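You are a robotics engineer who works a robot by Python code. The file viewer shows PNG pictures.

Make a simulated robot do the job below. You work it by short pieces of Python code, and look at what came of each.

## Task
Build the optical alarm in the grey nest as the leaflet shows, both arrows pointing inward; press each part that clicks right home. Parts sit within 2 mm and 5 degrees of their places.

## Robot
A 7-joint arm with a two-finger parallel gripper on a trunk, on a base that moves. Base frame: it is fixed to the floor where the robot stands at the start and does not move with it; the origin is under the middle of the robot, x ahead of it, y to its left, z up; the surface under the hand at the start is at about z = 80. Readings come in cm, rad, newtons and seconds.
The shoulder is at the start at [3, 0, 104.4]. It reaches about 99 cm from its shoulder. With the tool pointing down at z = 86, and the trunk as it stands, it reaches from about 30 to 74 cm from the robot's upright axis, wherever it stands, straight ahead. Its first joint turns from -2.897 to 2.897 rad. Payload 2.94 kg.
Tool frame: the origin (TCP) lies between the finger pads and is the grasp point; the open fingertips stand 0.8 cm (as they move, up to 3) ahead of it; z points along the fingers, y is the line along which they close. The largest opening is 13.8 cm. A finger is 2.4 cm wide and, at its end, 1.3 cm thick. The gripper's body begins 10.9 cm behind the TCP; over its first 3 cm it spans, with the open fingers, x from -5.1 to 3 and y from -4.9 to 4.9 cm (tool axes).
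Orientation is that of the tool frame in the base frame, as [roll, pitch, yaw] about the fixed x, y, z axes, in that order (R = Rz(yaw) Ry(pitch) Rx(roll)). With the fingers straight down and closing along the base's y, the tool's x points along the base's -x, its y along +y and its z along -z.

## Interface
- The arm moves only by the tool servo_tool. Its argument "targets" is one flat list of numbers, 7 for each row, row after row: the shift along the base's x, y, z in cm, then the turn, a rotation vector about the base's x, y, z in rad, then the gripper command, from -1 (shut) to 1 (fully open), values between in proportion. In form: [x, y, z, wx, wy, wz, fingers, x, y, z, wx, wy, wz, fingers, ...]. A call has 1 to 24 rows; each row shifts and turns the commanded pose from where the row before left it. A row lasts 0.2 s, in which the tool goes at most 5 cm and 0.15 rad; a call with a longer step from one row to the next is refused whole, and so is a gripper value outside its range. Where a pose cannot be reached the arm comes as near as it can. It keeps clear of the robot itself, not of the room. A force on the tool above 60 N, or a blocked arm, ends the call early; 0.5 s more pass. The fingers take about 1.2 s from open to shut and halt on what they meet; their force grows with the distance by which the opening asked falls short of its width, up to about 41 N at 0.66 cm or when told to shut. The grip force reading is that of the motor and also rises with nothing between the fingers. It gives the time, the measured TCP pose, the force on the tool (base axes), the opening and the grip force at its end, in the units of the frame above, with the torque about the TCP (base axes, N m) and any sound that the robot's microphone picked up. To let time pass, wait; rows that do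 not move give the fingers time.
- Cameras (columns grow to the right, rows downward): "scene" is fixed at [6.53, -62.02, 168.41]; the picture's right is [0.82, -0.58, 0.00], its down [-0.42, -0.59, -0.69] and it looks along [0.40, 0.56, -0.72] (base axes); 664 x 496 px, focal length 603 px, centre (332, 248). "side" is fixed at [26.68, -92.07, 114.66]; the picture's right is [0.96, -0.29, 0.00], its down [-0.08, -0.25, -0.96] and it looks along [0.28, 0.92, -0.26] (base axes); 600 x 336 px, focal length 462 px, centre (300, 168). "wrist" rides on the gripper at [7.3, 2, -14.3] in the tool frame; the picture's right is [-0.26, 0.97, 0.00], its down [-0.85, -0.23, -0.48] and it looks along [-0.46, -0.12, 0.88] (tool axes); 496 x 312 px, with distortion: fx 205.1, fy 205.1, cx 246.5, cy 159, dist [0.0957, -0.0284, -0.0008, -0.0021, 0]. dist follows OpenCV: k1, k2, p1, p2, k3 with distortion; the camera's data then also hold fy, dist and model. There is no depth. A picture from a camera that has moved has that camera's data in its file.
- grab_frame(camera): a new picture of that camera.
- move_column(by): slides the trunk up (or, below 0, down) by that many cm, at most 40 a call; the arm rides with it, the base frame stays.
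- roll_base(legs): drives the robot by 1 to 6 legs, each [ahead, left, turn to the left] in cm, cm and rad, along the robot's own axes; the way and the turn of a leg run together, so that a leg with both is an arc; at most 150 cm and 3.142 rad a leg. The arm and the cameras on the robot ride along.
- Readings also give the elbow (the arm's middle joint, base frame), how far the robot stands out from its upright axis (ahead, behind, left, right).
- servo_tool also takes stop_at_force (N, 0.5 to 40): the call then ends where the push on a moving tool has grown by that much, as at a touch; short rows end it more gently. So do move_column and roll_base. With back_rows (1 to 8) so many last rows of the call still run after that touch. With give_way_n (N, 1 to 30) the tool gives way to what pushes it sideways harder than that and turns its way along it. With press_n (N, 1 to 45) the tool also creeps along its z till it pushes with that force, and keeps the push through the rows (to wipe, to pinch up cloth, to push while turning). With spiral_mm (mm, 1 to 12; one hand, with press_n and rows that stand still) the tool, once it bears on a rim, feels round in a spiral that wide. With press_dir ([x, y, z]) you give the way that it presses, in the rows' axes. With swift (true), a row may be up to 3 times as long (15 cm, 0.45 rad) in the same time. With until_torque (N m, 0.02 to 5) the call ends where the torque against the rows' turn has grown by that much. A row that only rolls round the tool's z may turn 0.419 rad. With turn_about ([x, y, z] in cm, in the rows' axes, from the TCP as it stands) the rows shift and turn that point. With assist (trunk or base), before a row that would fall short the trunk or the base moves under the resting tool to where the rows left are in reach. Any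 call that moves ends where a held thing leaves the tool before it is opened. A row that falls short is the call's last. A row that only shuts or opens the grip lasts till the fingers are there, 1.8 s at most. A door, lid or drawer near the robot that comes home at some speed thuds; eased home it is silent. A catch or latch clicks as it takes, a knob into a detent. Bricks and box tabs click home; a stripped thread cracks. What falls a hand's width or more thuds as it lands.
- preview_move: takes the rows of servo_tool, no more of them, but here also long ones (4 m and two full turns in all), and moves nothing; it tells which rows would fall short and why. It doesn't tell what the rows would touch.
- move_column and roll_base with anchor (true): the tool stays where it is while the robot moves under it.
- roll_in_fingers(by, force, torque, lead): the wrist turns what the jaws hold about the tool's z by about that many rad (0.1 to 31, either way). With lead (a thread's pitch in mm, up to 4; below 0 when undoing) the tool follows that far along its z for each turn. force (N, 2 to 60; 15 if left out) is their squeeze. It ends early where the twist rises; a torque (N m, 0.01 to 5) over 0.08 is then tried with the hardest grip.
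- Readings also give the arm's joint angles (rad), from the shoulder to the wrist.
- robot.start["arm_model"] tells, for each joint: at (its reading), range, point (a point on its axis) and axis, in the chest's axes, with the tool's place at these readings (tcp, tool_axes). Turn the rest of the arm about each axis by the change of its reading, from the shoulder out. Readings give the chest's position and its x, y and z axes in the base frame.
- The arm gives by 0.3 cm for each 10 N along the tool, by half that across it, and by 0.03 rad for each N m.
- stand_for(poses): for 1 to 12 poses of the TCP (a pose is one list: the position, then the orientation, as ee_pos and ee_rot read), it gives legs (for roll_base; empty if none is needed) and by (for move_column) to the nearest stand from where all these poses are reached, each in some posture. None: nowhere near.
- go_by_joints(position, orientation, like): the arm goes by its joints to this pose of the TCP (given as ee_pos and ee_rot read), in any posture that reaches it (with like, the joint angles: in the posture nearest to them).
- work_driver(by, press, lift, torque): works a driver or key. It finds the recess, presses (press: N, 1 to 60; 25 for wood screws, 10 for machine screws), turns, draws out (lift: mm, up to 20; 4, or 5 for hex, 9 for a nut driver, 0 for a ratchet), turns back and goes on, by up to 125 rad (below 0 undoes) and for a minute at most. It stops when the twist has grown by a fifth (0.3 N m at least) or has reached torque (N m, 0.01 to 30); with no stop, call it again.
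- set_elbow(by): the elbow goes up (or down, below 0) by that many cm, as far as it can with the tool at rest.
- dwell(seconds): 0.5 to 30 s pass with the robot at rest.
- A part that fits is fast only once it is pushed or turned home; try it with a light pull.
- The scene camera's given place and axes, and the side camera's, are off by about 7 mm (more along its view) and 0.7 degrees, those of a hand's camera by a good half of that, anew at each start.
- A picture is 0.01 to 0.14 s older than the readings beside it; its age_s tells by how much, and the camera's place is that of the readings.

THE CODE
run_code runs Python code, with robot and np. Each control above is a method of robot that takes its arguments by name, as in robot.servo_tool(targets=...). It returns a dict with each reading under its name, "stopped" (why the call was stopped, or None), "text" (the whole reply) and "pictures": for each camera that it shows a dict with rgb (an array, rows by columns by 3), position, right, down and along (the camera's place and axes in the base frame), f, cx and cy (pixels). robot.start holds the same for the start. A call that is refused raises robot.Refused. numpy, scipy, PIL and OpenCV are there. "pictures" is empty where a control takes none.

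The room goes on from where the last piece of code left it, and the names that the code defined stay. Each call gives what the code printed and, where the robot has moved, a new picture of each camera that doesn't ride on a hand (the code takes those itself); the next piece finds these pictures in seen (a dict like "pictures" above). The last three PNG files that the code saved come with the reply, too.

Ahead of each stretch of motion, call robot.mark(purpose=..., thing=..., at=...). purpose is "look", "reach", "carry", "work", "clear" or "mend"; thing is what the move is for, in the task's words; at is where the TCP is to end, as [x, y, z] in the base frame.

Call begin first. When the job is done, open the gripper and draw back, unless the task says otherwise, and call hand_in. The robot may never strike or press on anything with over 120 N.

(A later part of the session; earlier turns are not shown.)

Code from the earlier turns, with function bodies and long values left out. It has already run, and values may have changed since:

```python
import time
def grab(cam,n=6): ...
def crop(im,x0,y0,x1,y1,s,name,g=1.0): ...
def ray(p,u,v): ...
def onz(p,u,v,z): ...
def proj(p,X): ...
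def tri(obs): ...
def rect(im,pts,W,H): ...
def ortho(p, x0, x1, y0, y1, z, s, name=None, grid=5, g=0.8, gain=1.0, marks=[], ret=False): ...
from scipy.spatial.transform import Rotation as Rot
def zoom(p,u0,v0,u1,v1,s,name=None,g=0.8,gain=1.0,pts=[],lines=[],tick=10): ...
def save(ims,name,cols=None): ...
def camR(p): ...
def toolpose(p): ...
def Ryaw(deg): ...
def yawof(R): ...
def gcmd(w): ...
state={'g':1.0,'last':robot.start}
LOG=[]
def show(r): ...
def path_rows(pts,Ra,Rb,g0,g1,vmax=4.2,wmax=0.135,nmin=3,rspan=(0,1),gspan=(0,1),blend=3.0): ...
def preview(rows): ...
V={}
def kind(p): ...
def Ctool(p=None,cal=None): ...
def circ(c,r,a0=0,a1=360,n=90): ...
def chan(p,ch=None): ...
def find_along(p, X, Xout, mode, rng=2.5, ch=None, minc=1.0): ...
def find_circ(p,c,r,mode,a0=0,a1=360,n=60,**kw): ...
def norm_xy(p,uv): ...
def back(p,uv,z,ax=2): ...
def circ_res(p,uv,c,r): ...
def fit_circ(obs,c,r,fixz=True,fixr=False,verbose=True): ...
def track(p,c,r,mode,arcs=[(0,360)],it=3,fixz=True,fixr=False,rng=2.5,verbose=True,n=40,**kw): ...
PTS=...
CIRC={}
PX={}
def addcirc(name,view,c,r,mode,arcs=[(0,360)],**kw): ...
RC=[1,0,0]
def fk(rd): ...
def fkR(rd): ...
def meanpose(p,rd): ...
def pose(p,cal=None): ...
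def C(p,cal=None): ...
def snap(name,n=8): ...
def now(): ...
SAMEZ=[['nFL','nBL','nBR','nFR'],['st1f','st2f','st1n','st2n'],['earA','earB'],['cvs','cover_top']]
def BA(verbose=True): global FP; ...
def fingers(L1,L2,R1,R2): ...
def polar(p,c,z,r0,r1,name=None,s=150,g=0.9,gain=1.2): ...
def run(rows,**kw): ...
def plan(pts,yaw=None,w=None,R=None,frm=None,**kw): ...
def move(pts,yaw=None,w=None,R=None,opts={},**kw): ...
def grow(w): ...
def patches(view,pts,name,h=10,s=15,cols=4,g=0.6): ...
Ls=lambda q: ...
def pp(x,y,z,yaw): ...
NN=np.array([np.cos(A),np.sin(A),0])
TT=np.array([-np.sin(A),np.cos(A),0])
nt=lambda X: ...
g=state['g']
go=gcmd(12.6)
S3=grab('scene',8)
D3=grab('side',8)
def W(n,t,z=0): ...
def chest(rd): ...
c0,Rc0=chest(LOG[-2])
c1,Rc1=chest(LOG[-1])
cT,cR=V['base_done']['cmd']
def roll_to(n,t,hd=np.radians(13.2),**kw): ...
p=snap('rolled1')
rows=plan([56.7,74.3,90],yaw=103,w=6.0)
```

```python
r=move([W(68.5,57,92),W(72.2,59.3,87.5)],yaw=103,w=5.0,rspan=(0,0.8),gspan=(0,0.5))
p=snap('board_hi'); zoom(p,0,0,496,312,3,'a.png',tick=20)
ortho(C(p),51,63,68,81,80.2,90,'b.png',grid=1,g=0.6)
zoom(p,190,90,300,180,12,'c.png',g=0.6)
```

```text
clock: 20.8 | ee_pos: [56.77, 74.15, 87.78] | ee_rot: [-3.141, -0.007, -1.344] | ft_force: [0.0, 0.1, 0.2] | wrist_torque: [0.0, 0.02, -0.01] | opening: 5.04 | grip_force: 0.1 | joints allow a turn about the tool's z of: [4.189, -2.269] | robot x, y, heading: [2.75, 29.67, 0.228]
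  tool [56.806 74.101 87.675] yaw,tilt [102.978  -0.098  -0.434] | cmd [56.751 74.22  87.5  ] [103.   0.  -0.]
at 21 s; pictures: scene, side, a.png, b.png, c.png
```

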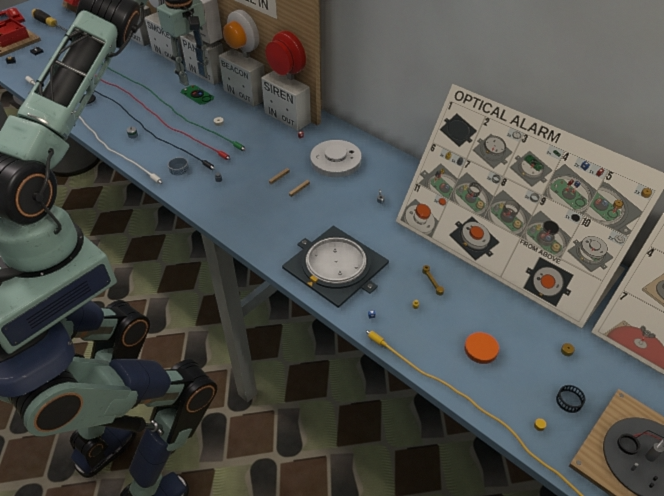

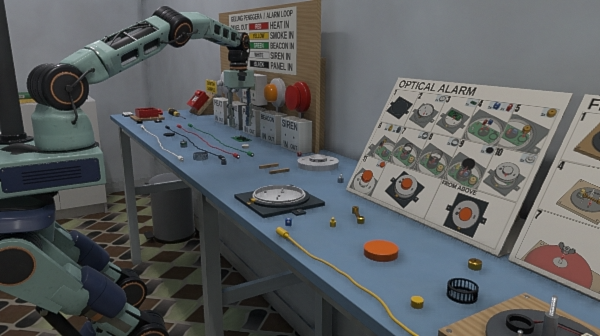

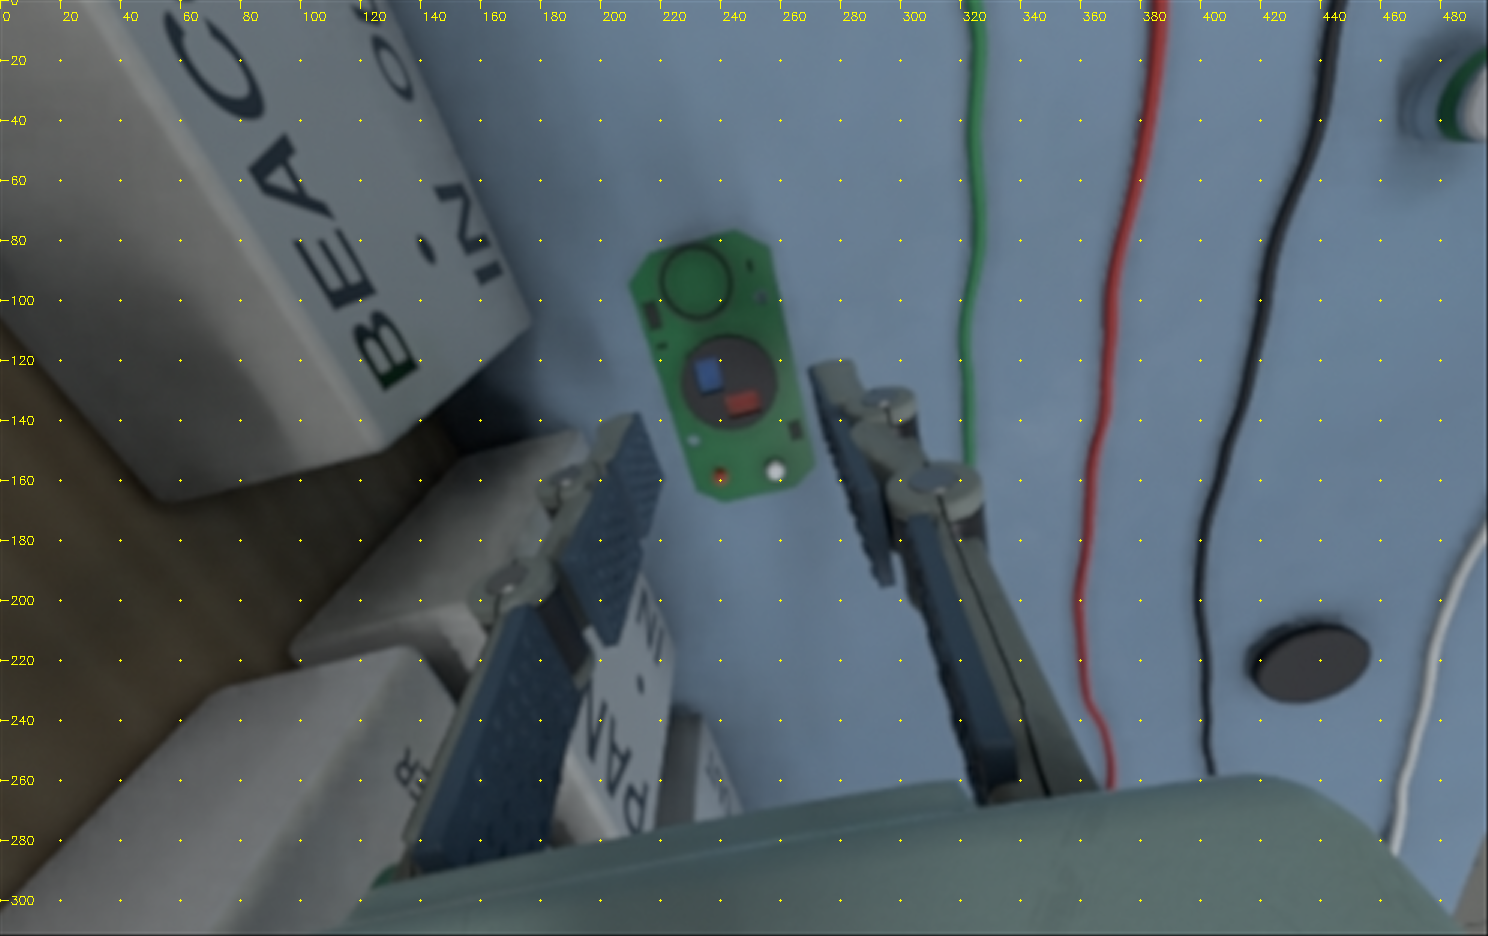

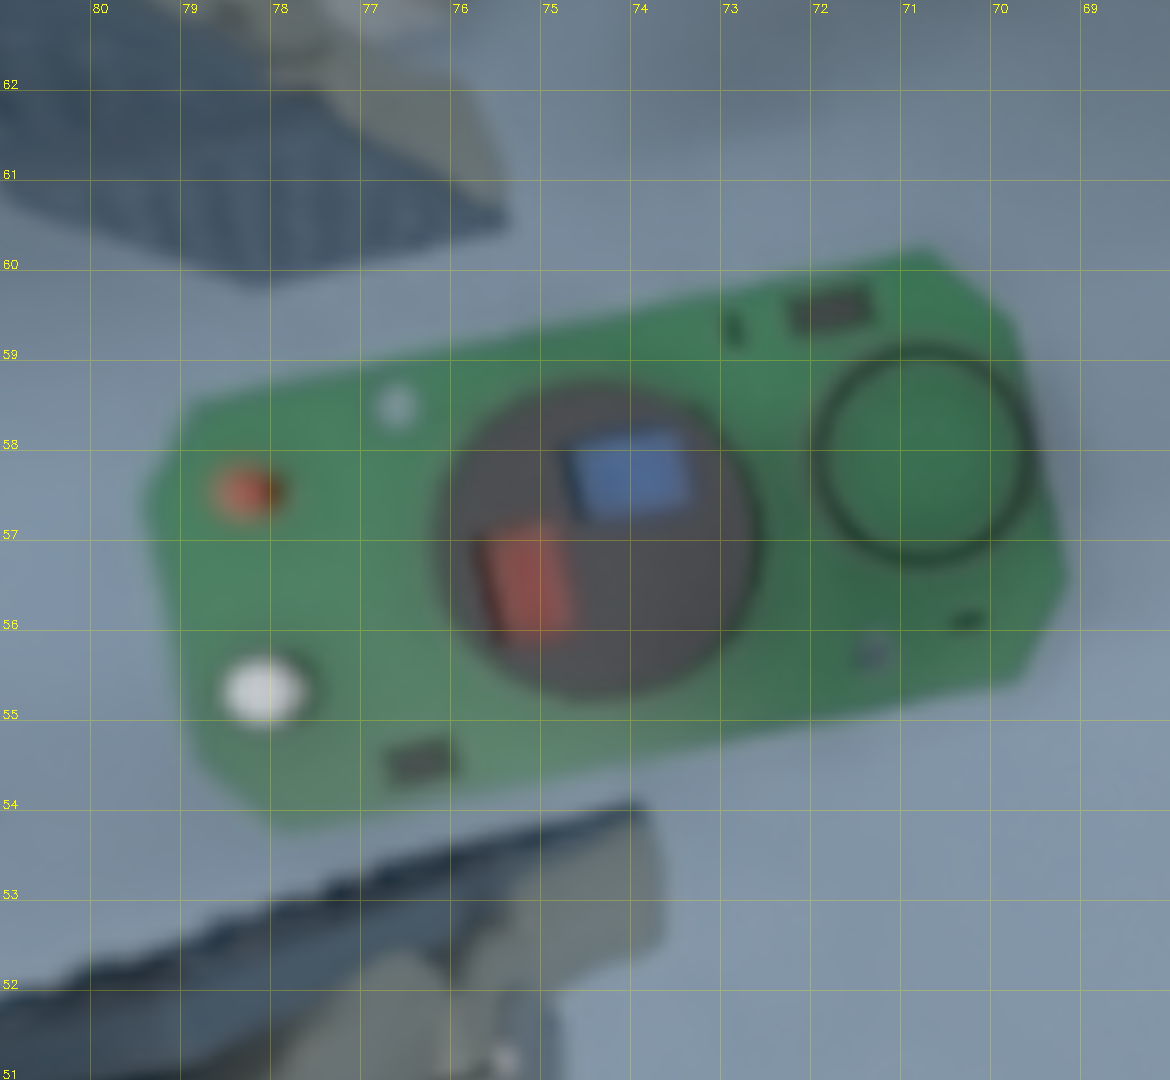

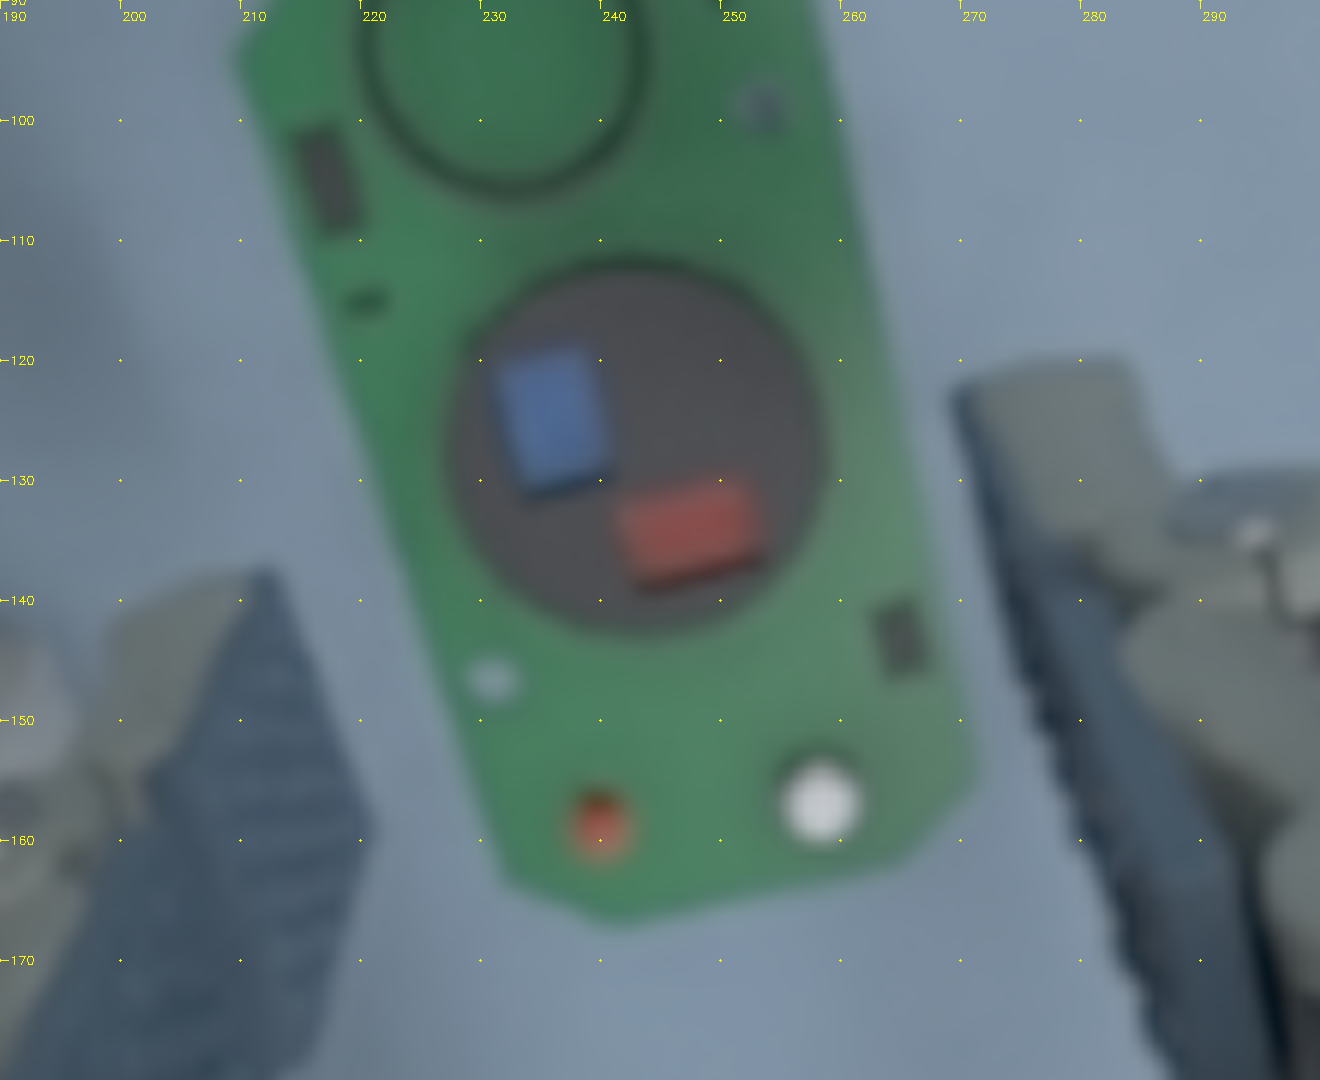

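```python
fingers((213.0,136.9),(221.4,158.8),(268.7,122.3),None)
save([zoom(V['rolled1'],430,150,492,192,20,g=0.6,tick=5)],'a.png')
zoom(V['board_hi'],205,70,275,150,15,'b.png',g=0.5,tick=5)
q=C('rolled1'); patches('rolled1',[proj(q,PX[k]) for k in ['st1f','st2f','st1n','st2n']]+[(220,206),(220,35)],'c.png',cols=3,h=12,s=18,g=0.7)
```

```text
yL,yR,tip [-2.586  2.539  2.97 ] res [-0.1 -0.3  0.1  0.4 -0.1 -0.2]
at 21 s; pictures: a.png, b.png, c.png
```

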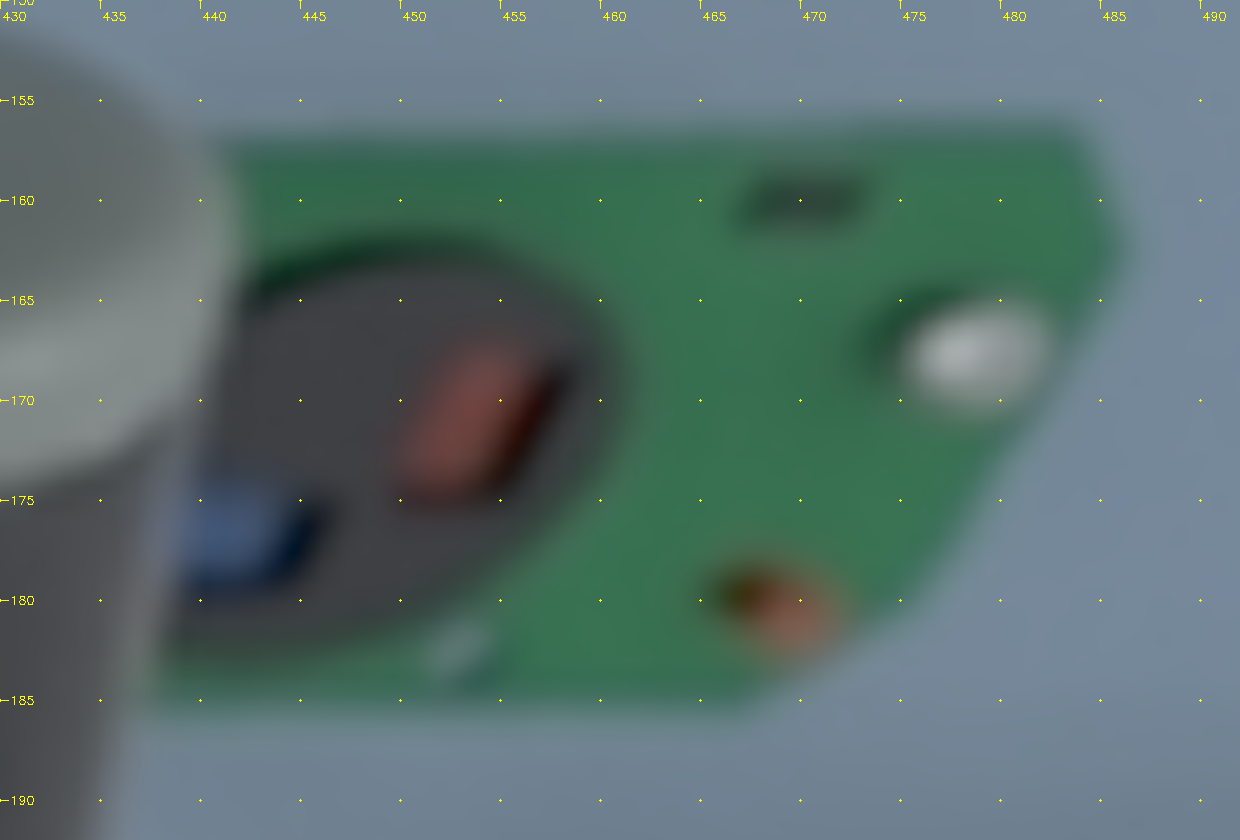

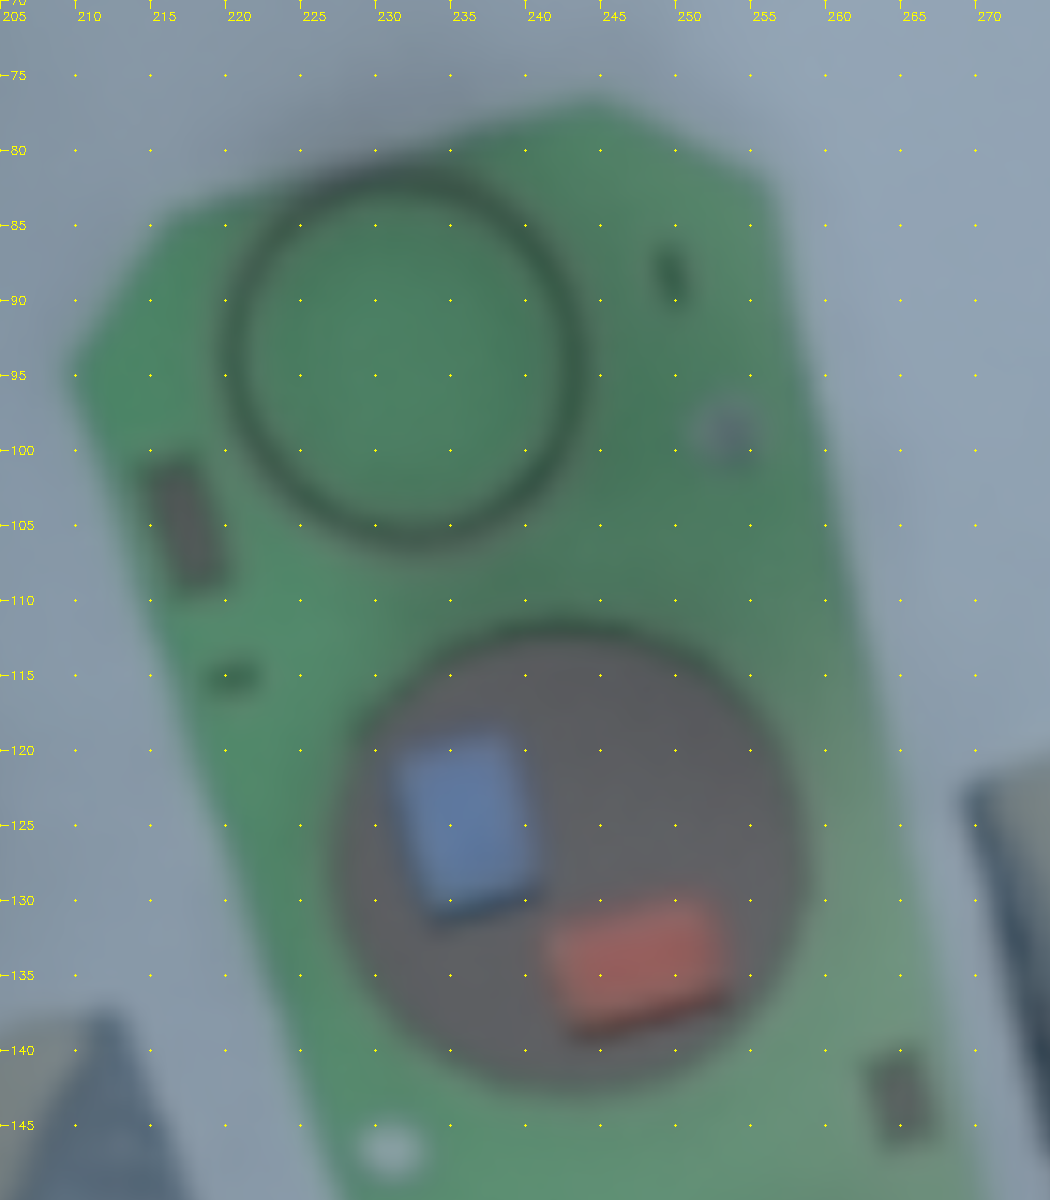

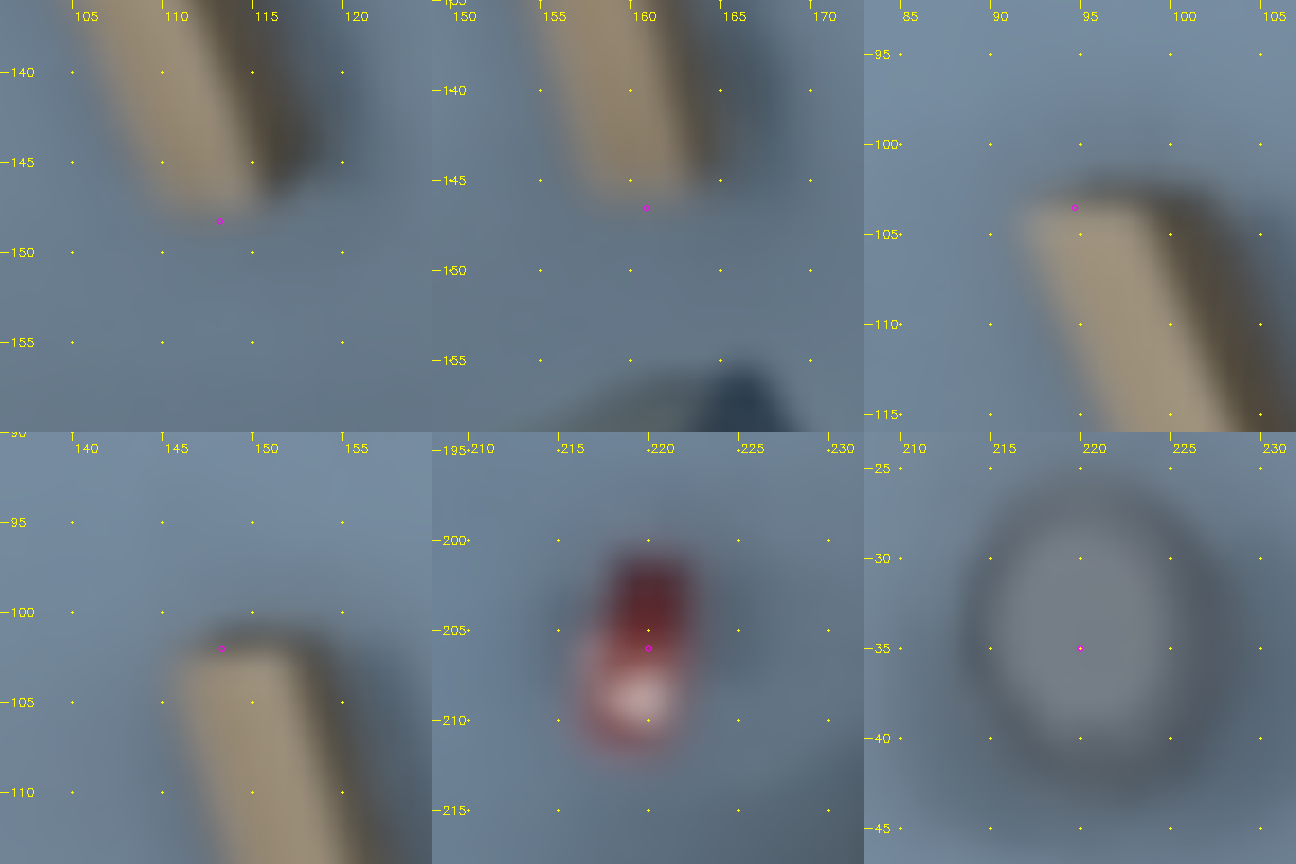

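```python
for k,uv in {'st1f':(113.0,148.0),'st2f':(160.7,146.2),'st1n':(95.1,103.3),'st2n':(148.7,101.9)}.items(): PTS[k]['rolled1']=uv
PTS['bdH2']={'rolled1':(453,182.4),'board_hi':(231.1,146.6)}
PTS['bdSw']={'rolled1':(478.9,167.9),'board_hi':(258.4,156.9),'scene1':(185,88.8)}
PTS['bdChip']={'rolled1':(470.2,159.9),'board_hi':(264.9,143.4),'scene1':(184.8,93.3)}
PTS['bdC1']={'rolled1':(484.3,156.2),'board_hi':(271.9,155.5)}
PTS['bdC2']={'rolled1':(467.3,185.8),'board_hi':(232,163.5)}
PTS['bdLed']={'rolled1':(469.8,180.9),'board_hi':(240.1,159.4)}
PTS['redArrow']={'rolled1':(219.6,208.7),'scene':(300.1,133.0),'base_hi':tuple(proj(C('base_hi'),np.array([69.42,42.42,81.4])))}
PTS['redArrow']['scene']=tuple(proj(C('scene'),np.array([69.38,42.55,81.4])))
SAMEZ.append(['bdC1','bdC2'])
GR=[-1,1,0]
addcirc('disc','board_hi',[56.95,74.25,80.5],1.7,'up',ch=[0,1,0])
addcirc('disc','rolled1',[56.95,74.25,80.5],1.7,'up',[(-10,190)],ch=[0,1,0])
addcirc('lid_top','board_hi',onz(C('board_hi'),437.5,221.3,80.4),2.2,'up',[(60,220)],ch=[0,0,1])
addcirc('lid_top','scene',onz(C('scene'),86.7,98.3,80.4),2.2,'up',[(-10,170)],ch=[0,0,1])
q=C('base_done')
for k,uv in {'nBL':(309.3,148.4),'nBR':(210.3,171.9),'nFR':(164.2,63.6),'scrL':(312.2,92.9),'scrR':(182.8,128.3),'earA':(318.6,80.8),'earB':(320.2,99.5)}.items(): PTS[k]['base_done']=uv
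addcirc('rim','base_done',[52.15,2.63,82.2],5.47,'ridge',ch=RC); addcirc('rim','scene3',[52.15,2.63,82.2],5.47,'ridge',ch=RC)
t=time.time(); BA(); print(time.time()-t)
```

```text
circle [56.991 74.241 80.5  ] r 1.818 n 40 rms 0.25
  circle [57.065 74.178 80.5  ] r 2.059 n 21 rms 0.34
  circle [31.393 88.99  80.4  ] r 2.220 n 17 rms 0.08
  circle [31.853 89.167 80.4  ] r 2.138 n 20 rms 0.07
  circle [52.125  2.607 82.2  ] r 5.485 n 40 rms 0.11
  circle [52.176  2.758 82.2  ] r 5.489 n 40 rms 0.40
fing [ 6.98   7.08   0.795 -2.507] [ 0.1 -0.1 -0.1  0.1  0.3  0.6 -0.3 -0.4  0.1  0.1 -0.1 -0.2  0.   0.4 -0.2 -0.9]
nFL [42.975  8.091 80.861] [-0.5  0.3 -0.1 -0.3 -0.  -0.1  0.2  0.1 -0.1 -0.1]
nBL [57.674 11.534 80.86 ] [ 0.   0.5 -0.3 -0.  -0.   0.1  0.3  0.2  0.3  0.1  0.3 -0.   0.1  0.2 -0.1 -0.1]
nBR [61.012 -2.935 80.864] [-0.   0.   0.3 -0.3  0.2  0.2 -0.  -0.2 -0.  -0.   0.2 -0.2]
nFR [46.37  -6.345 80.863] [ 0.  -0.2  0.4  0.1 -0.2 -0.   0.1 -0.1 -0.  -0.2 -0.   0.5]
scrL [50.173 11.106 80.67 ] [ 0.1  0.2 -0.   0.   0.   0.2 -0.  -0.1  0.1 -0.3 -0.1  0.2  0.1  0.1]
st1f [61.461 26.682 80.792] [ 0.1  0.   0.  -0.1  0.3 -0.1 -0.1  0.1 -0.1 -0.4  0.2  0. ]
st2f [59.992 32.896 80.794] [ 0.4 -0.4  0.  -0.   0.2 -0.1 -0.3 -0.3  0.1  0.1]
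st2n [54.088 31.536 80.79 ] [-0.   0.7  0.  -0.  -0.5 -0.1  0.1  0.  -0.2 -0. ]
cvs [73.602 26.861 81.669] [ 0.   0.1  0.1 -0.2  0.2  0. ]
lfTL [ 83.964   9.031 106.357] [ 0. -0. -0.  0.]
lfBR [ 79.671 -35.275  80.258] [ 0. -0. -0.  0.]
lfBL [69.446  5.309 80.515] [ 0.   0.7 -0.2 -0.4  0.3  0.  -0.2  0.3]
st1n [55.578 25.319 80.789] [ 0.1 -0.1 -0.1  0.1 -0.2  0.3  0.2  0.1 -0.1  0. ]
earA [48.853 11.767 80.337] [ 0.1  0.1 -0.2  0.1  0.1 -0.2 -0.   0.  -0.1 -0. ]
earB [51.092 12.3   80.337] [ 0.   0.1 -0.  -0.2 -0.   0. ]
nBLb [57.676 11.537 80.013] [-0.1  0.1 -0.  -0.6]
scrR [54.085 -5.858 80.671] [ 0.2  0.2 -0.1  0.1 -0.2 -0.2]
bdH2 [58.463 76.702 79.981] [-0.1  0.2  0.2  0.1]
bdSw [55.303 77.942 80.471] [-0.  -0.   0.1  0.1  0.2 -0. ]
bdChip [54.494 76.407 80.1  ] [-0.   0.1  0.2  0.1  0.3  0.2]
bdC1 [53.663 78.019 80.015] [ 0.2  0.3  0.1 -0.2]
bdC2 [58.548 78.984 80.017] [-0.3 -0.3 -0.   0.3]
bdLed [57.496 78.152 80.514] [ 0. -0. -0. -0.]
redArrow [69.305 42.318 81.425] [-0.1  0.1  0.   0.2  0.1  0. ]
base_rim [49.453 25.903 81.23   5.457] ['start 0.24', 'base_hi 0.11', 'scene 0.24', 'base_lo 0.21']
cover_top [71.078 29.748 81.668  6.004] ['start 0.09', 'base_hi 0.16', 'scene 0.13']
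mesh_top [39.465 48.273 81.746  2.188] ['start 0.11', 'base_hi 0.08', 'scene 0.19']
nest_out [52.148  2.668 81.322  6.814] ['scene 0.08', 'base_hi 0.16', 'start 0.10', 'base_over 0.26']
nest_in [52.15   2.668 81.313  5.882] ['scene 0.20', 'base_hi 0.19', 'start 0.10']
disc [56.974 74.265 80.469  1.83 ] ['board_hi 0.29', 'rolled1 0.83']
lid_top [31.829 88.605 80.713  2.166] ['board_hi 0.10', 'scene 0.10']
rim [52.124  2.618 82.253  5.469] ['base_done 0.13', 'scene3 0.43']
base_done [0.017 0.017 0.004] [ 0.069 -0.028  0.273] [52.258  2.598 93.091]
base_hi [-0.011  0.074  0.007] [ 0.906  0.798 -1.311] [49.47  25.55  91.088]
base_in2 [ 0.026 -0.055  0.043] [ 0.056 -0.115 -0.082] [52.281  2.67  83.803]
base_lo [-0.039  0.006  0.007] [0.155 0.009 0.198] [49.467 25.744 83.992]
base_over [-0.062 -0.023 -0.032] [0.105 0.009 0.322] [52.099  2.421 85.177]
board_hi [-0.031  0.007  0.023] [-0.193 -0.353  0.376] [56.776 74.108 87.698]
rolled1 [ 0.037  0.    -0.023] [-0.675  0.149  0.196] [53.163 43.537 93.037]
start [ 0.064 -0.016 -0.03 ] [-0.373 -0.449 -0.429] [ 38.627  24.175 107.797]
{'w': array([ 0.082, -0.142,  0.148,  0.002,  0.003,  0.003]), 'scene': array([ 0.065, -0.222, -0.872, -0.004, -0.007, -0.002]), 'side': array([0.067, 0.347, 0.161, 0.001, 0.013, 0.002])} sd [0.026 0.038 0.109 0.001 0.001 0.001] mount [  7.188   2.103 -14.244]
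15.775349378585815
at 21 s; pictures: none, as the robot has not moved
```

```python
del CIRC['disc']
LU=[0.299,0.587,0.114]
r=move([56.95,74.28,83.85],yaw=101.8,w=4.3)
p=snap('board_lo'); q=C(p)
ortho(q,51,63,68,81,80.15,90,'a.png',grid=1,g=0.6)
zoom(p,195,75,295,190,11,'b.png',g=0.55,tick=5)
```

```text
clock: 21.8 | ee_pos: [56.96, 74.3, 84.21] | ee_rot: [-3.14, -0.004, -1.365] | ft_force: [-0.4, 0.0, -1.1] | wrist_torque: [0.0, -0.06, 0.0] | opening: 4.33 | grip_force: 0.1 | joints allow a turn about the tool's z of: [4.189, -2.269] | robot x, y, heading: [2.75, 29.67, 0.228]
  tool [57.079 74.327 84.097] yaw,tilt [101.806  -0.111  -0.223] | cmd [56.95 74.28 83.85] [101.8   0.   -0. ]
at 22 s; pictures: scene, side, a.png, b.png
```

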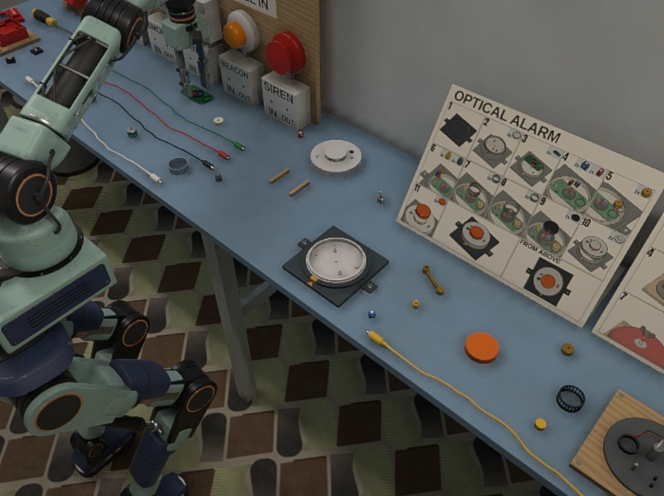

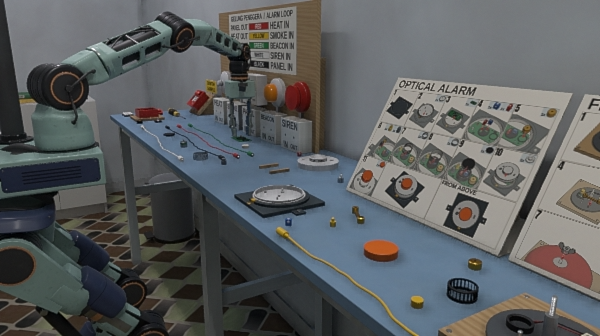

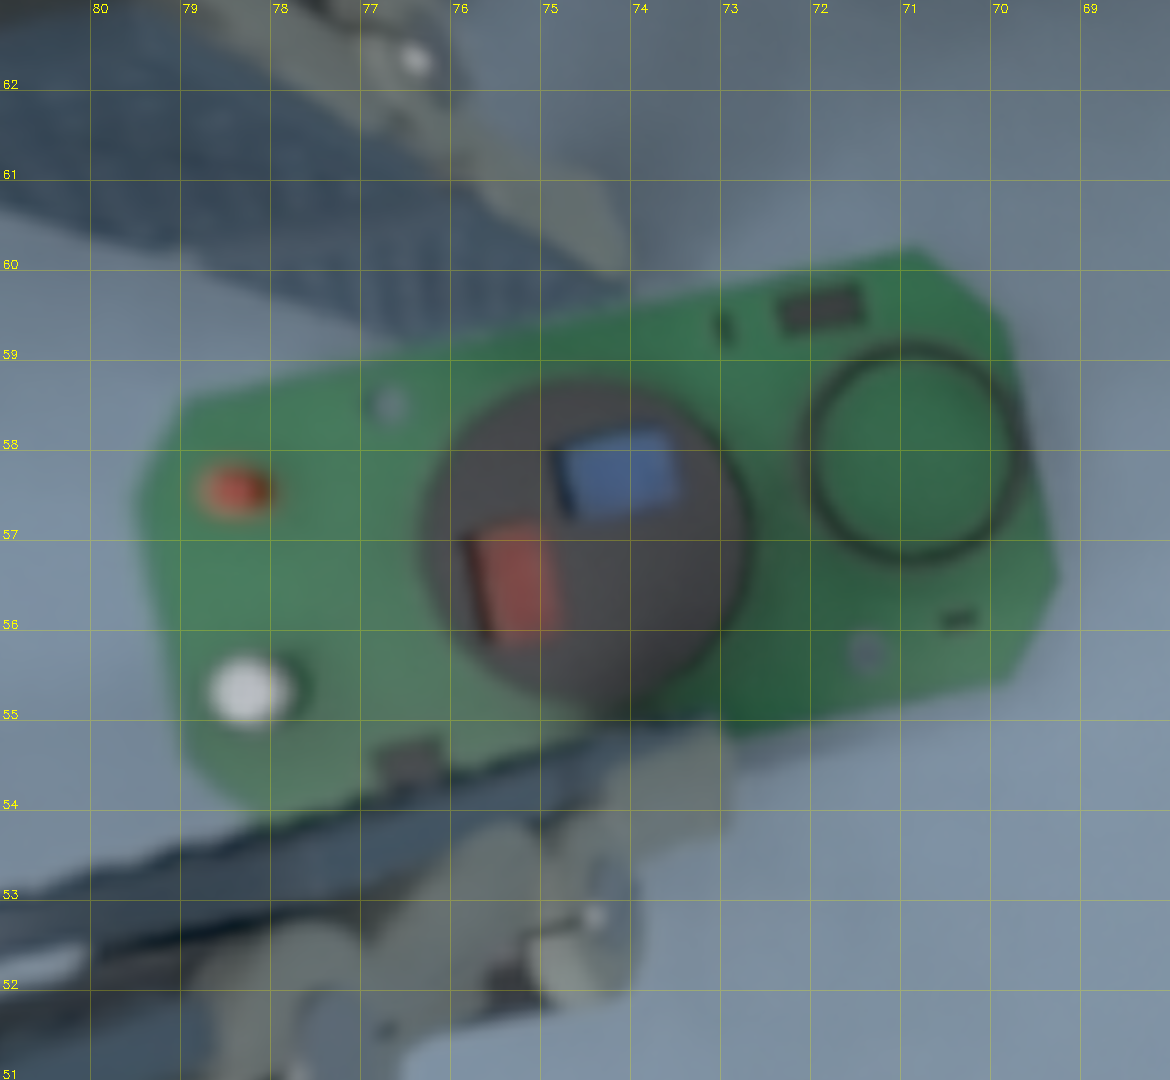

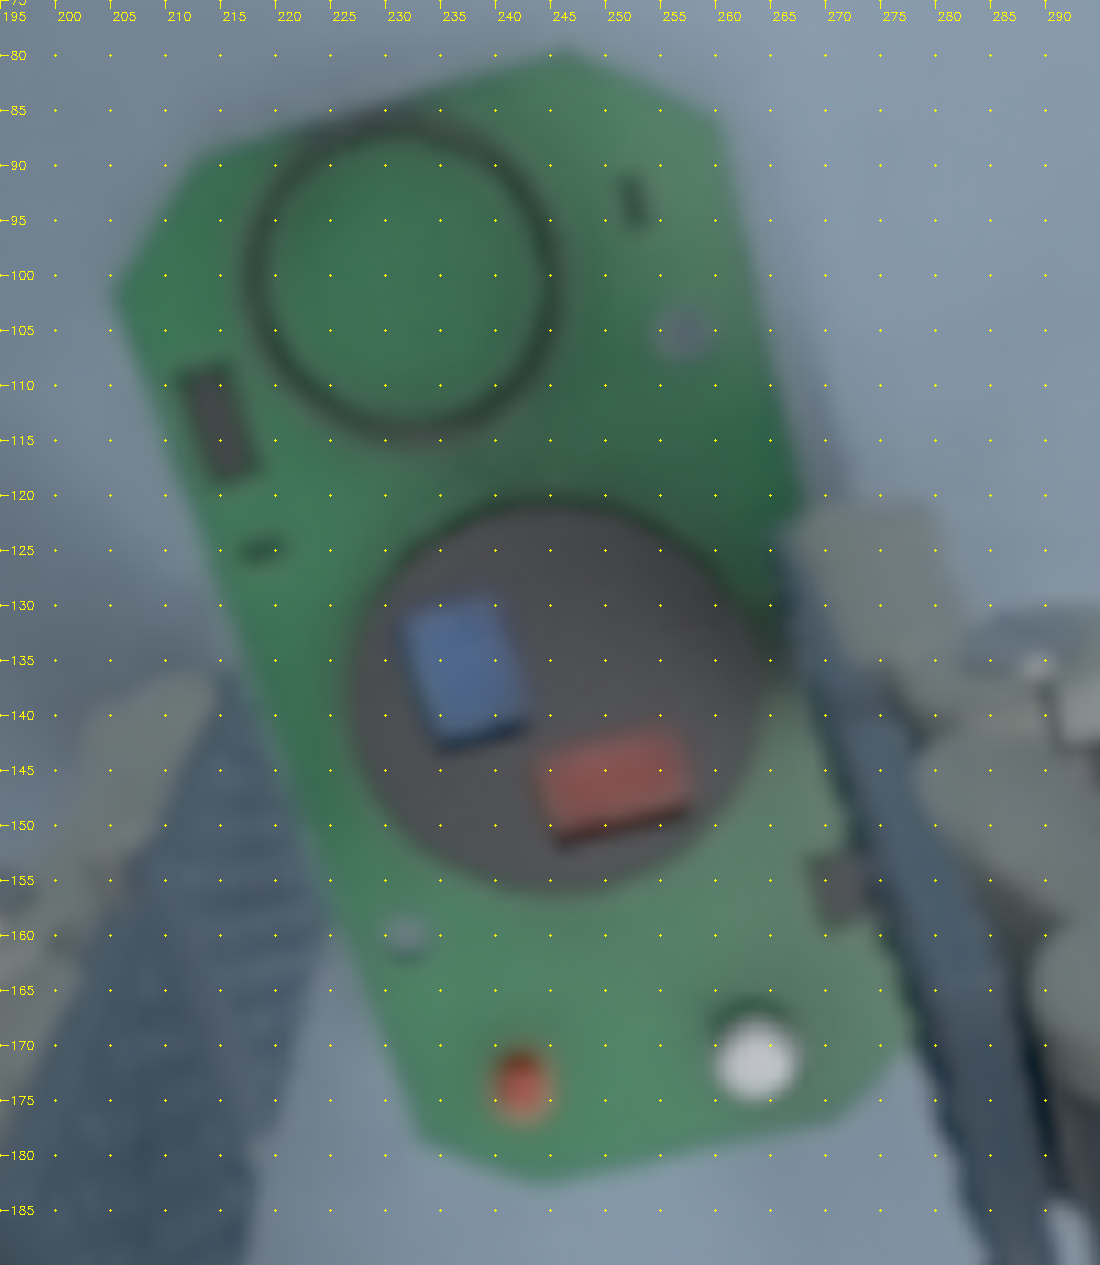

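```python
g=state['g']
r=run([[-0.04,0.02,-0.3,0,0,0,g]]*2+[[0,0,-0.12,0,0,0,g]]*7,stop_at_force=3)
T,_=now()
if r['stopped'] and T[2]<83.4:
    r=run(grow(2.9))
p=snap('board_grip'); zoom(p,195,75,295,190,11,'b.png',g=0.55,tick=5)
```

```text
clock: 23.8 | ee_pos: [57.03, 74.27, 83.15] | ee_rot: [-3.14, -0.004, -1.365] | ft_force: [0.4, -0.7, 1.3] | wrist_torque: [0.03, 0.04, 0.02] | opening: 4.33 | grip_force: 0.1 | joints allow a turn about the tool's z of: [4.189, -2.269] | robot x, y, heading: [2.75, 29.67, 0.228] | stopped in row 8: the force on the tool changed by as much as was asked; the commanded pose now lies on the row's line, as far along as the tool got
STOPPED stopped in row 8: the force on the tool changed by as much as was asked; the commanded pose now lies on the row's line, as far along as the tool got
  tool [57.038 74.292 83.057] yaw,tilt [101.766  -0.143  -0.259] | cmd [56.87 74.32 82.41] [101.8   0.   -0. ]
clock: 24.6 | ee_pos: [56.91, 74.29, 83.2] | ee_rot: [-3.14, -0.004, -1.365] | ft_force: [0.6, 0.5, -0.2] | mean force: [-0.09, -0.01, 0.26] | wrist_torque: [-0.02, -0.01, -0.01] | opening: 3.6 | grip_force: 31.9 | joints allow a turn about the tool's z of: [4.189, -2.269] | robot x, y, heading: [2.75, 29.67, 0.228]
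  tool [56.932 74.268 83.082] yaw,tilt [101.804  -0.158  -0.188] | cmd [57.038 74.292 83.057] [101.766  -0.143  -0.259]
at 25 s; pictures: scene, side, b.png
```

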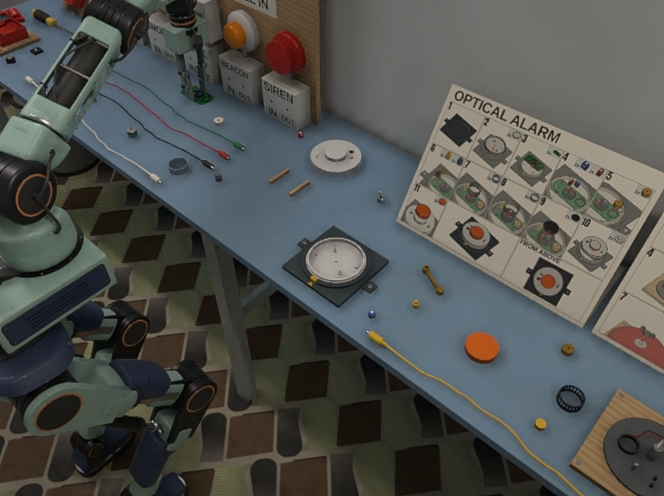

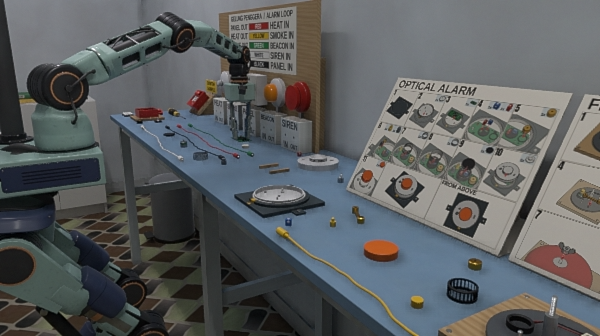

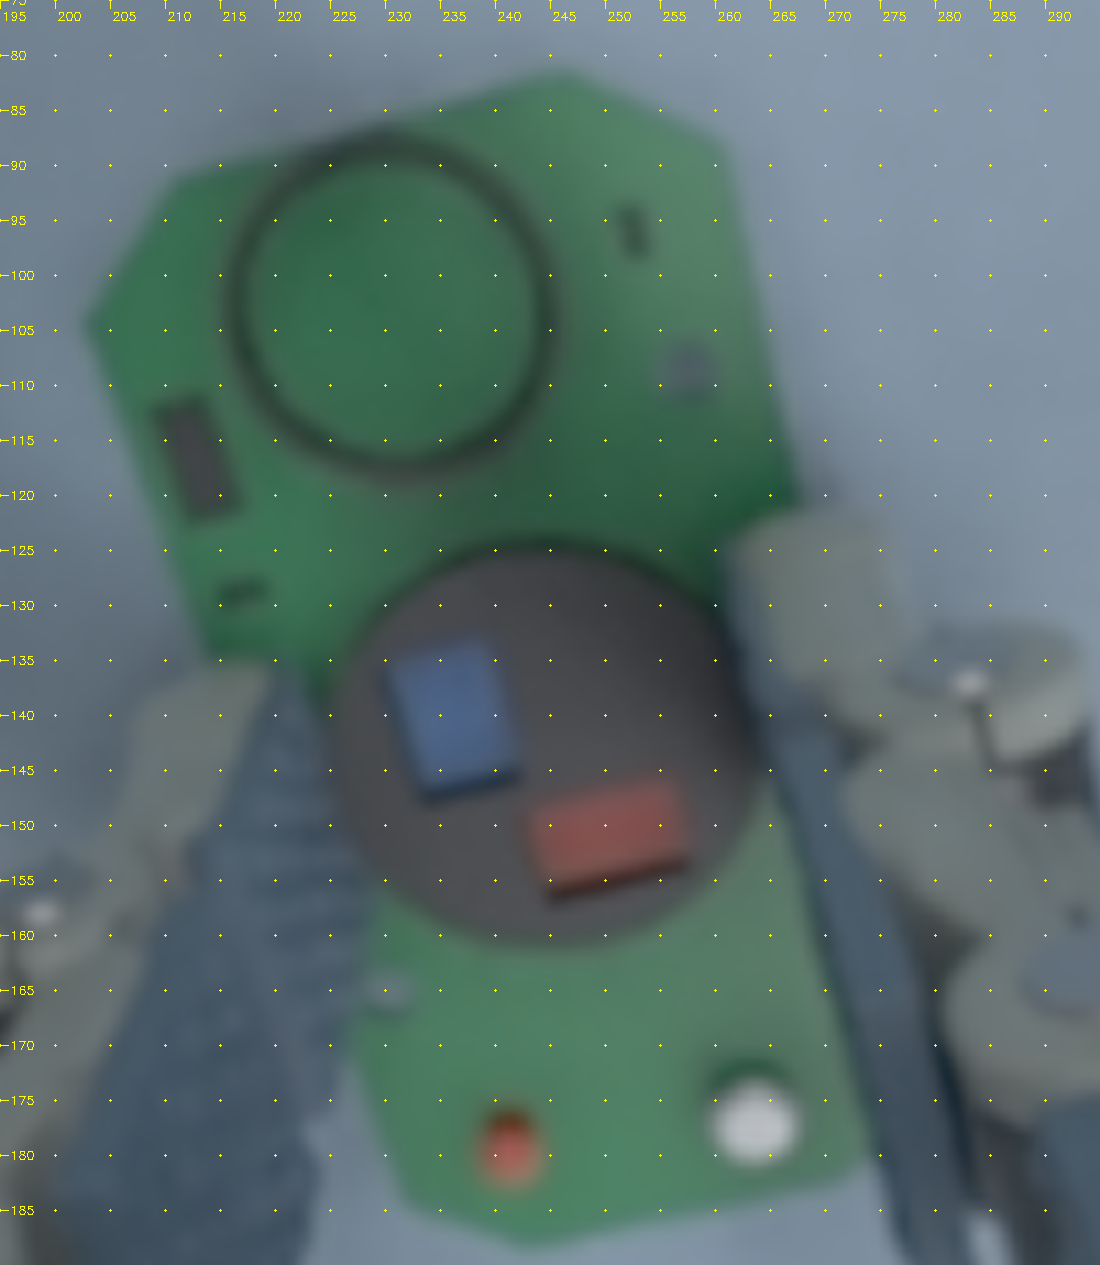

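```python
robot.mark(purpose='carry',thing='green circuit board onto the pins of the base',at=[52.13,2.62,84.7])
T=state['cT']
rows=plan([[T[0],T[1],88.5],W(66,50,90),[52.13,2.62,90],[52.13,2.62,86.3]],yaw=103.2); preview(rows)
r=run(rows)
p=snap('board_over'); zoom(p,0,0,496,312,3,'a.png',tick=20)
zoom(p,170,65,320,205,8,'b.png',g=0.7)
```

```text
every row is in reach
clock: 29.4 | ee_pos: [51.97, 2.7, 86.26] | ee_rot: [-3.138, -0.001, -1.346] | ft_force: [0.6, 0.4, -0.1] | wrist_torque: [0.0, -0.02, 0.0] | opening: 3.6 | grip_force: 31.2 | joints allow a turn about the tool's z of: [6.109, -1.396] | robot x, y, heading: [2.75, 29.67, 0.228]
  tool [51.916  2.648 86.144] yaw,tilt [102.918  -0.195  -0.095] | cmd [52.13  2.62 86.3 ] [103.2   0.   -0. ]
at 29 s; pictures: scene, side, a.png, b.png
```

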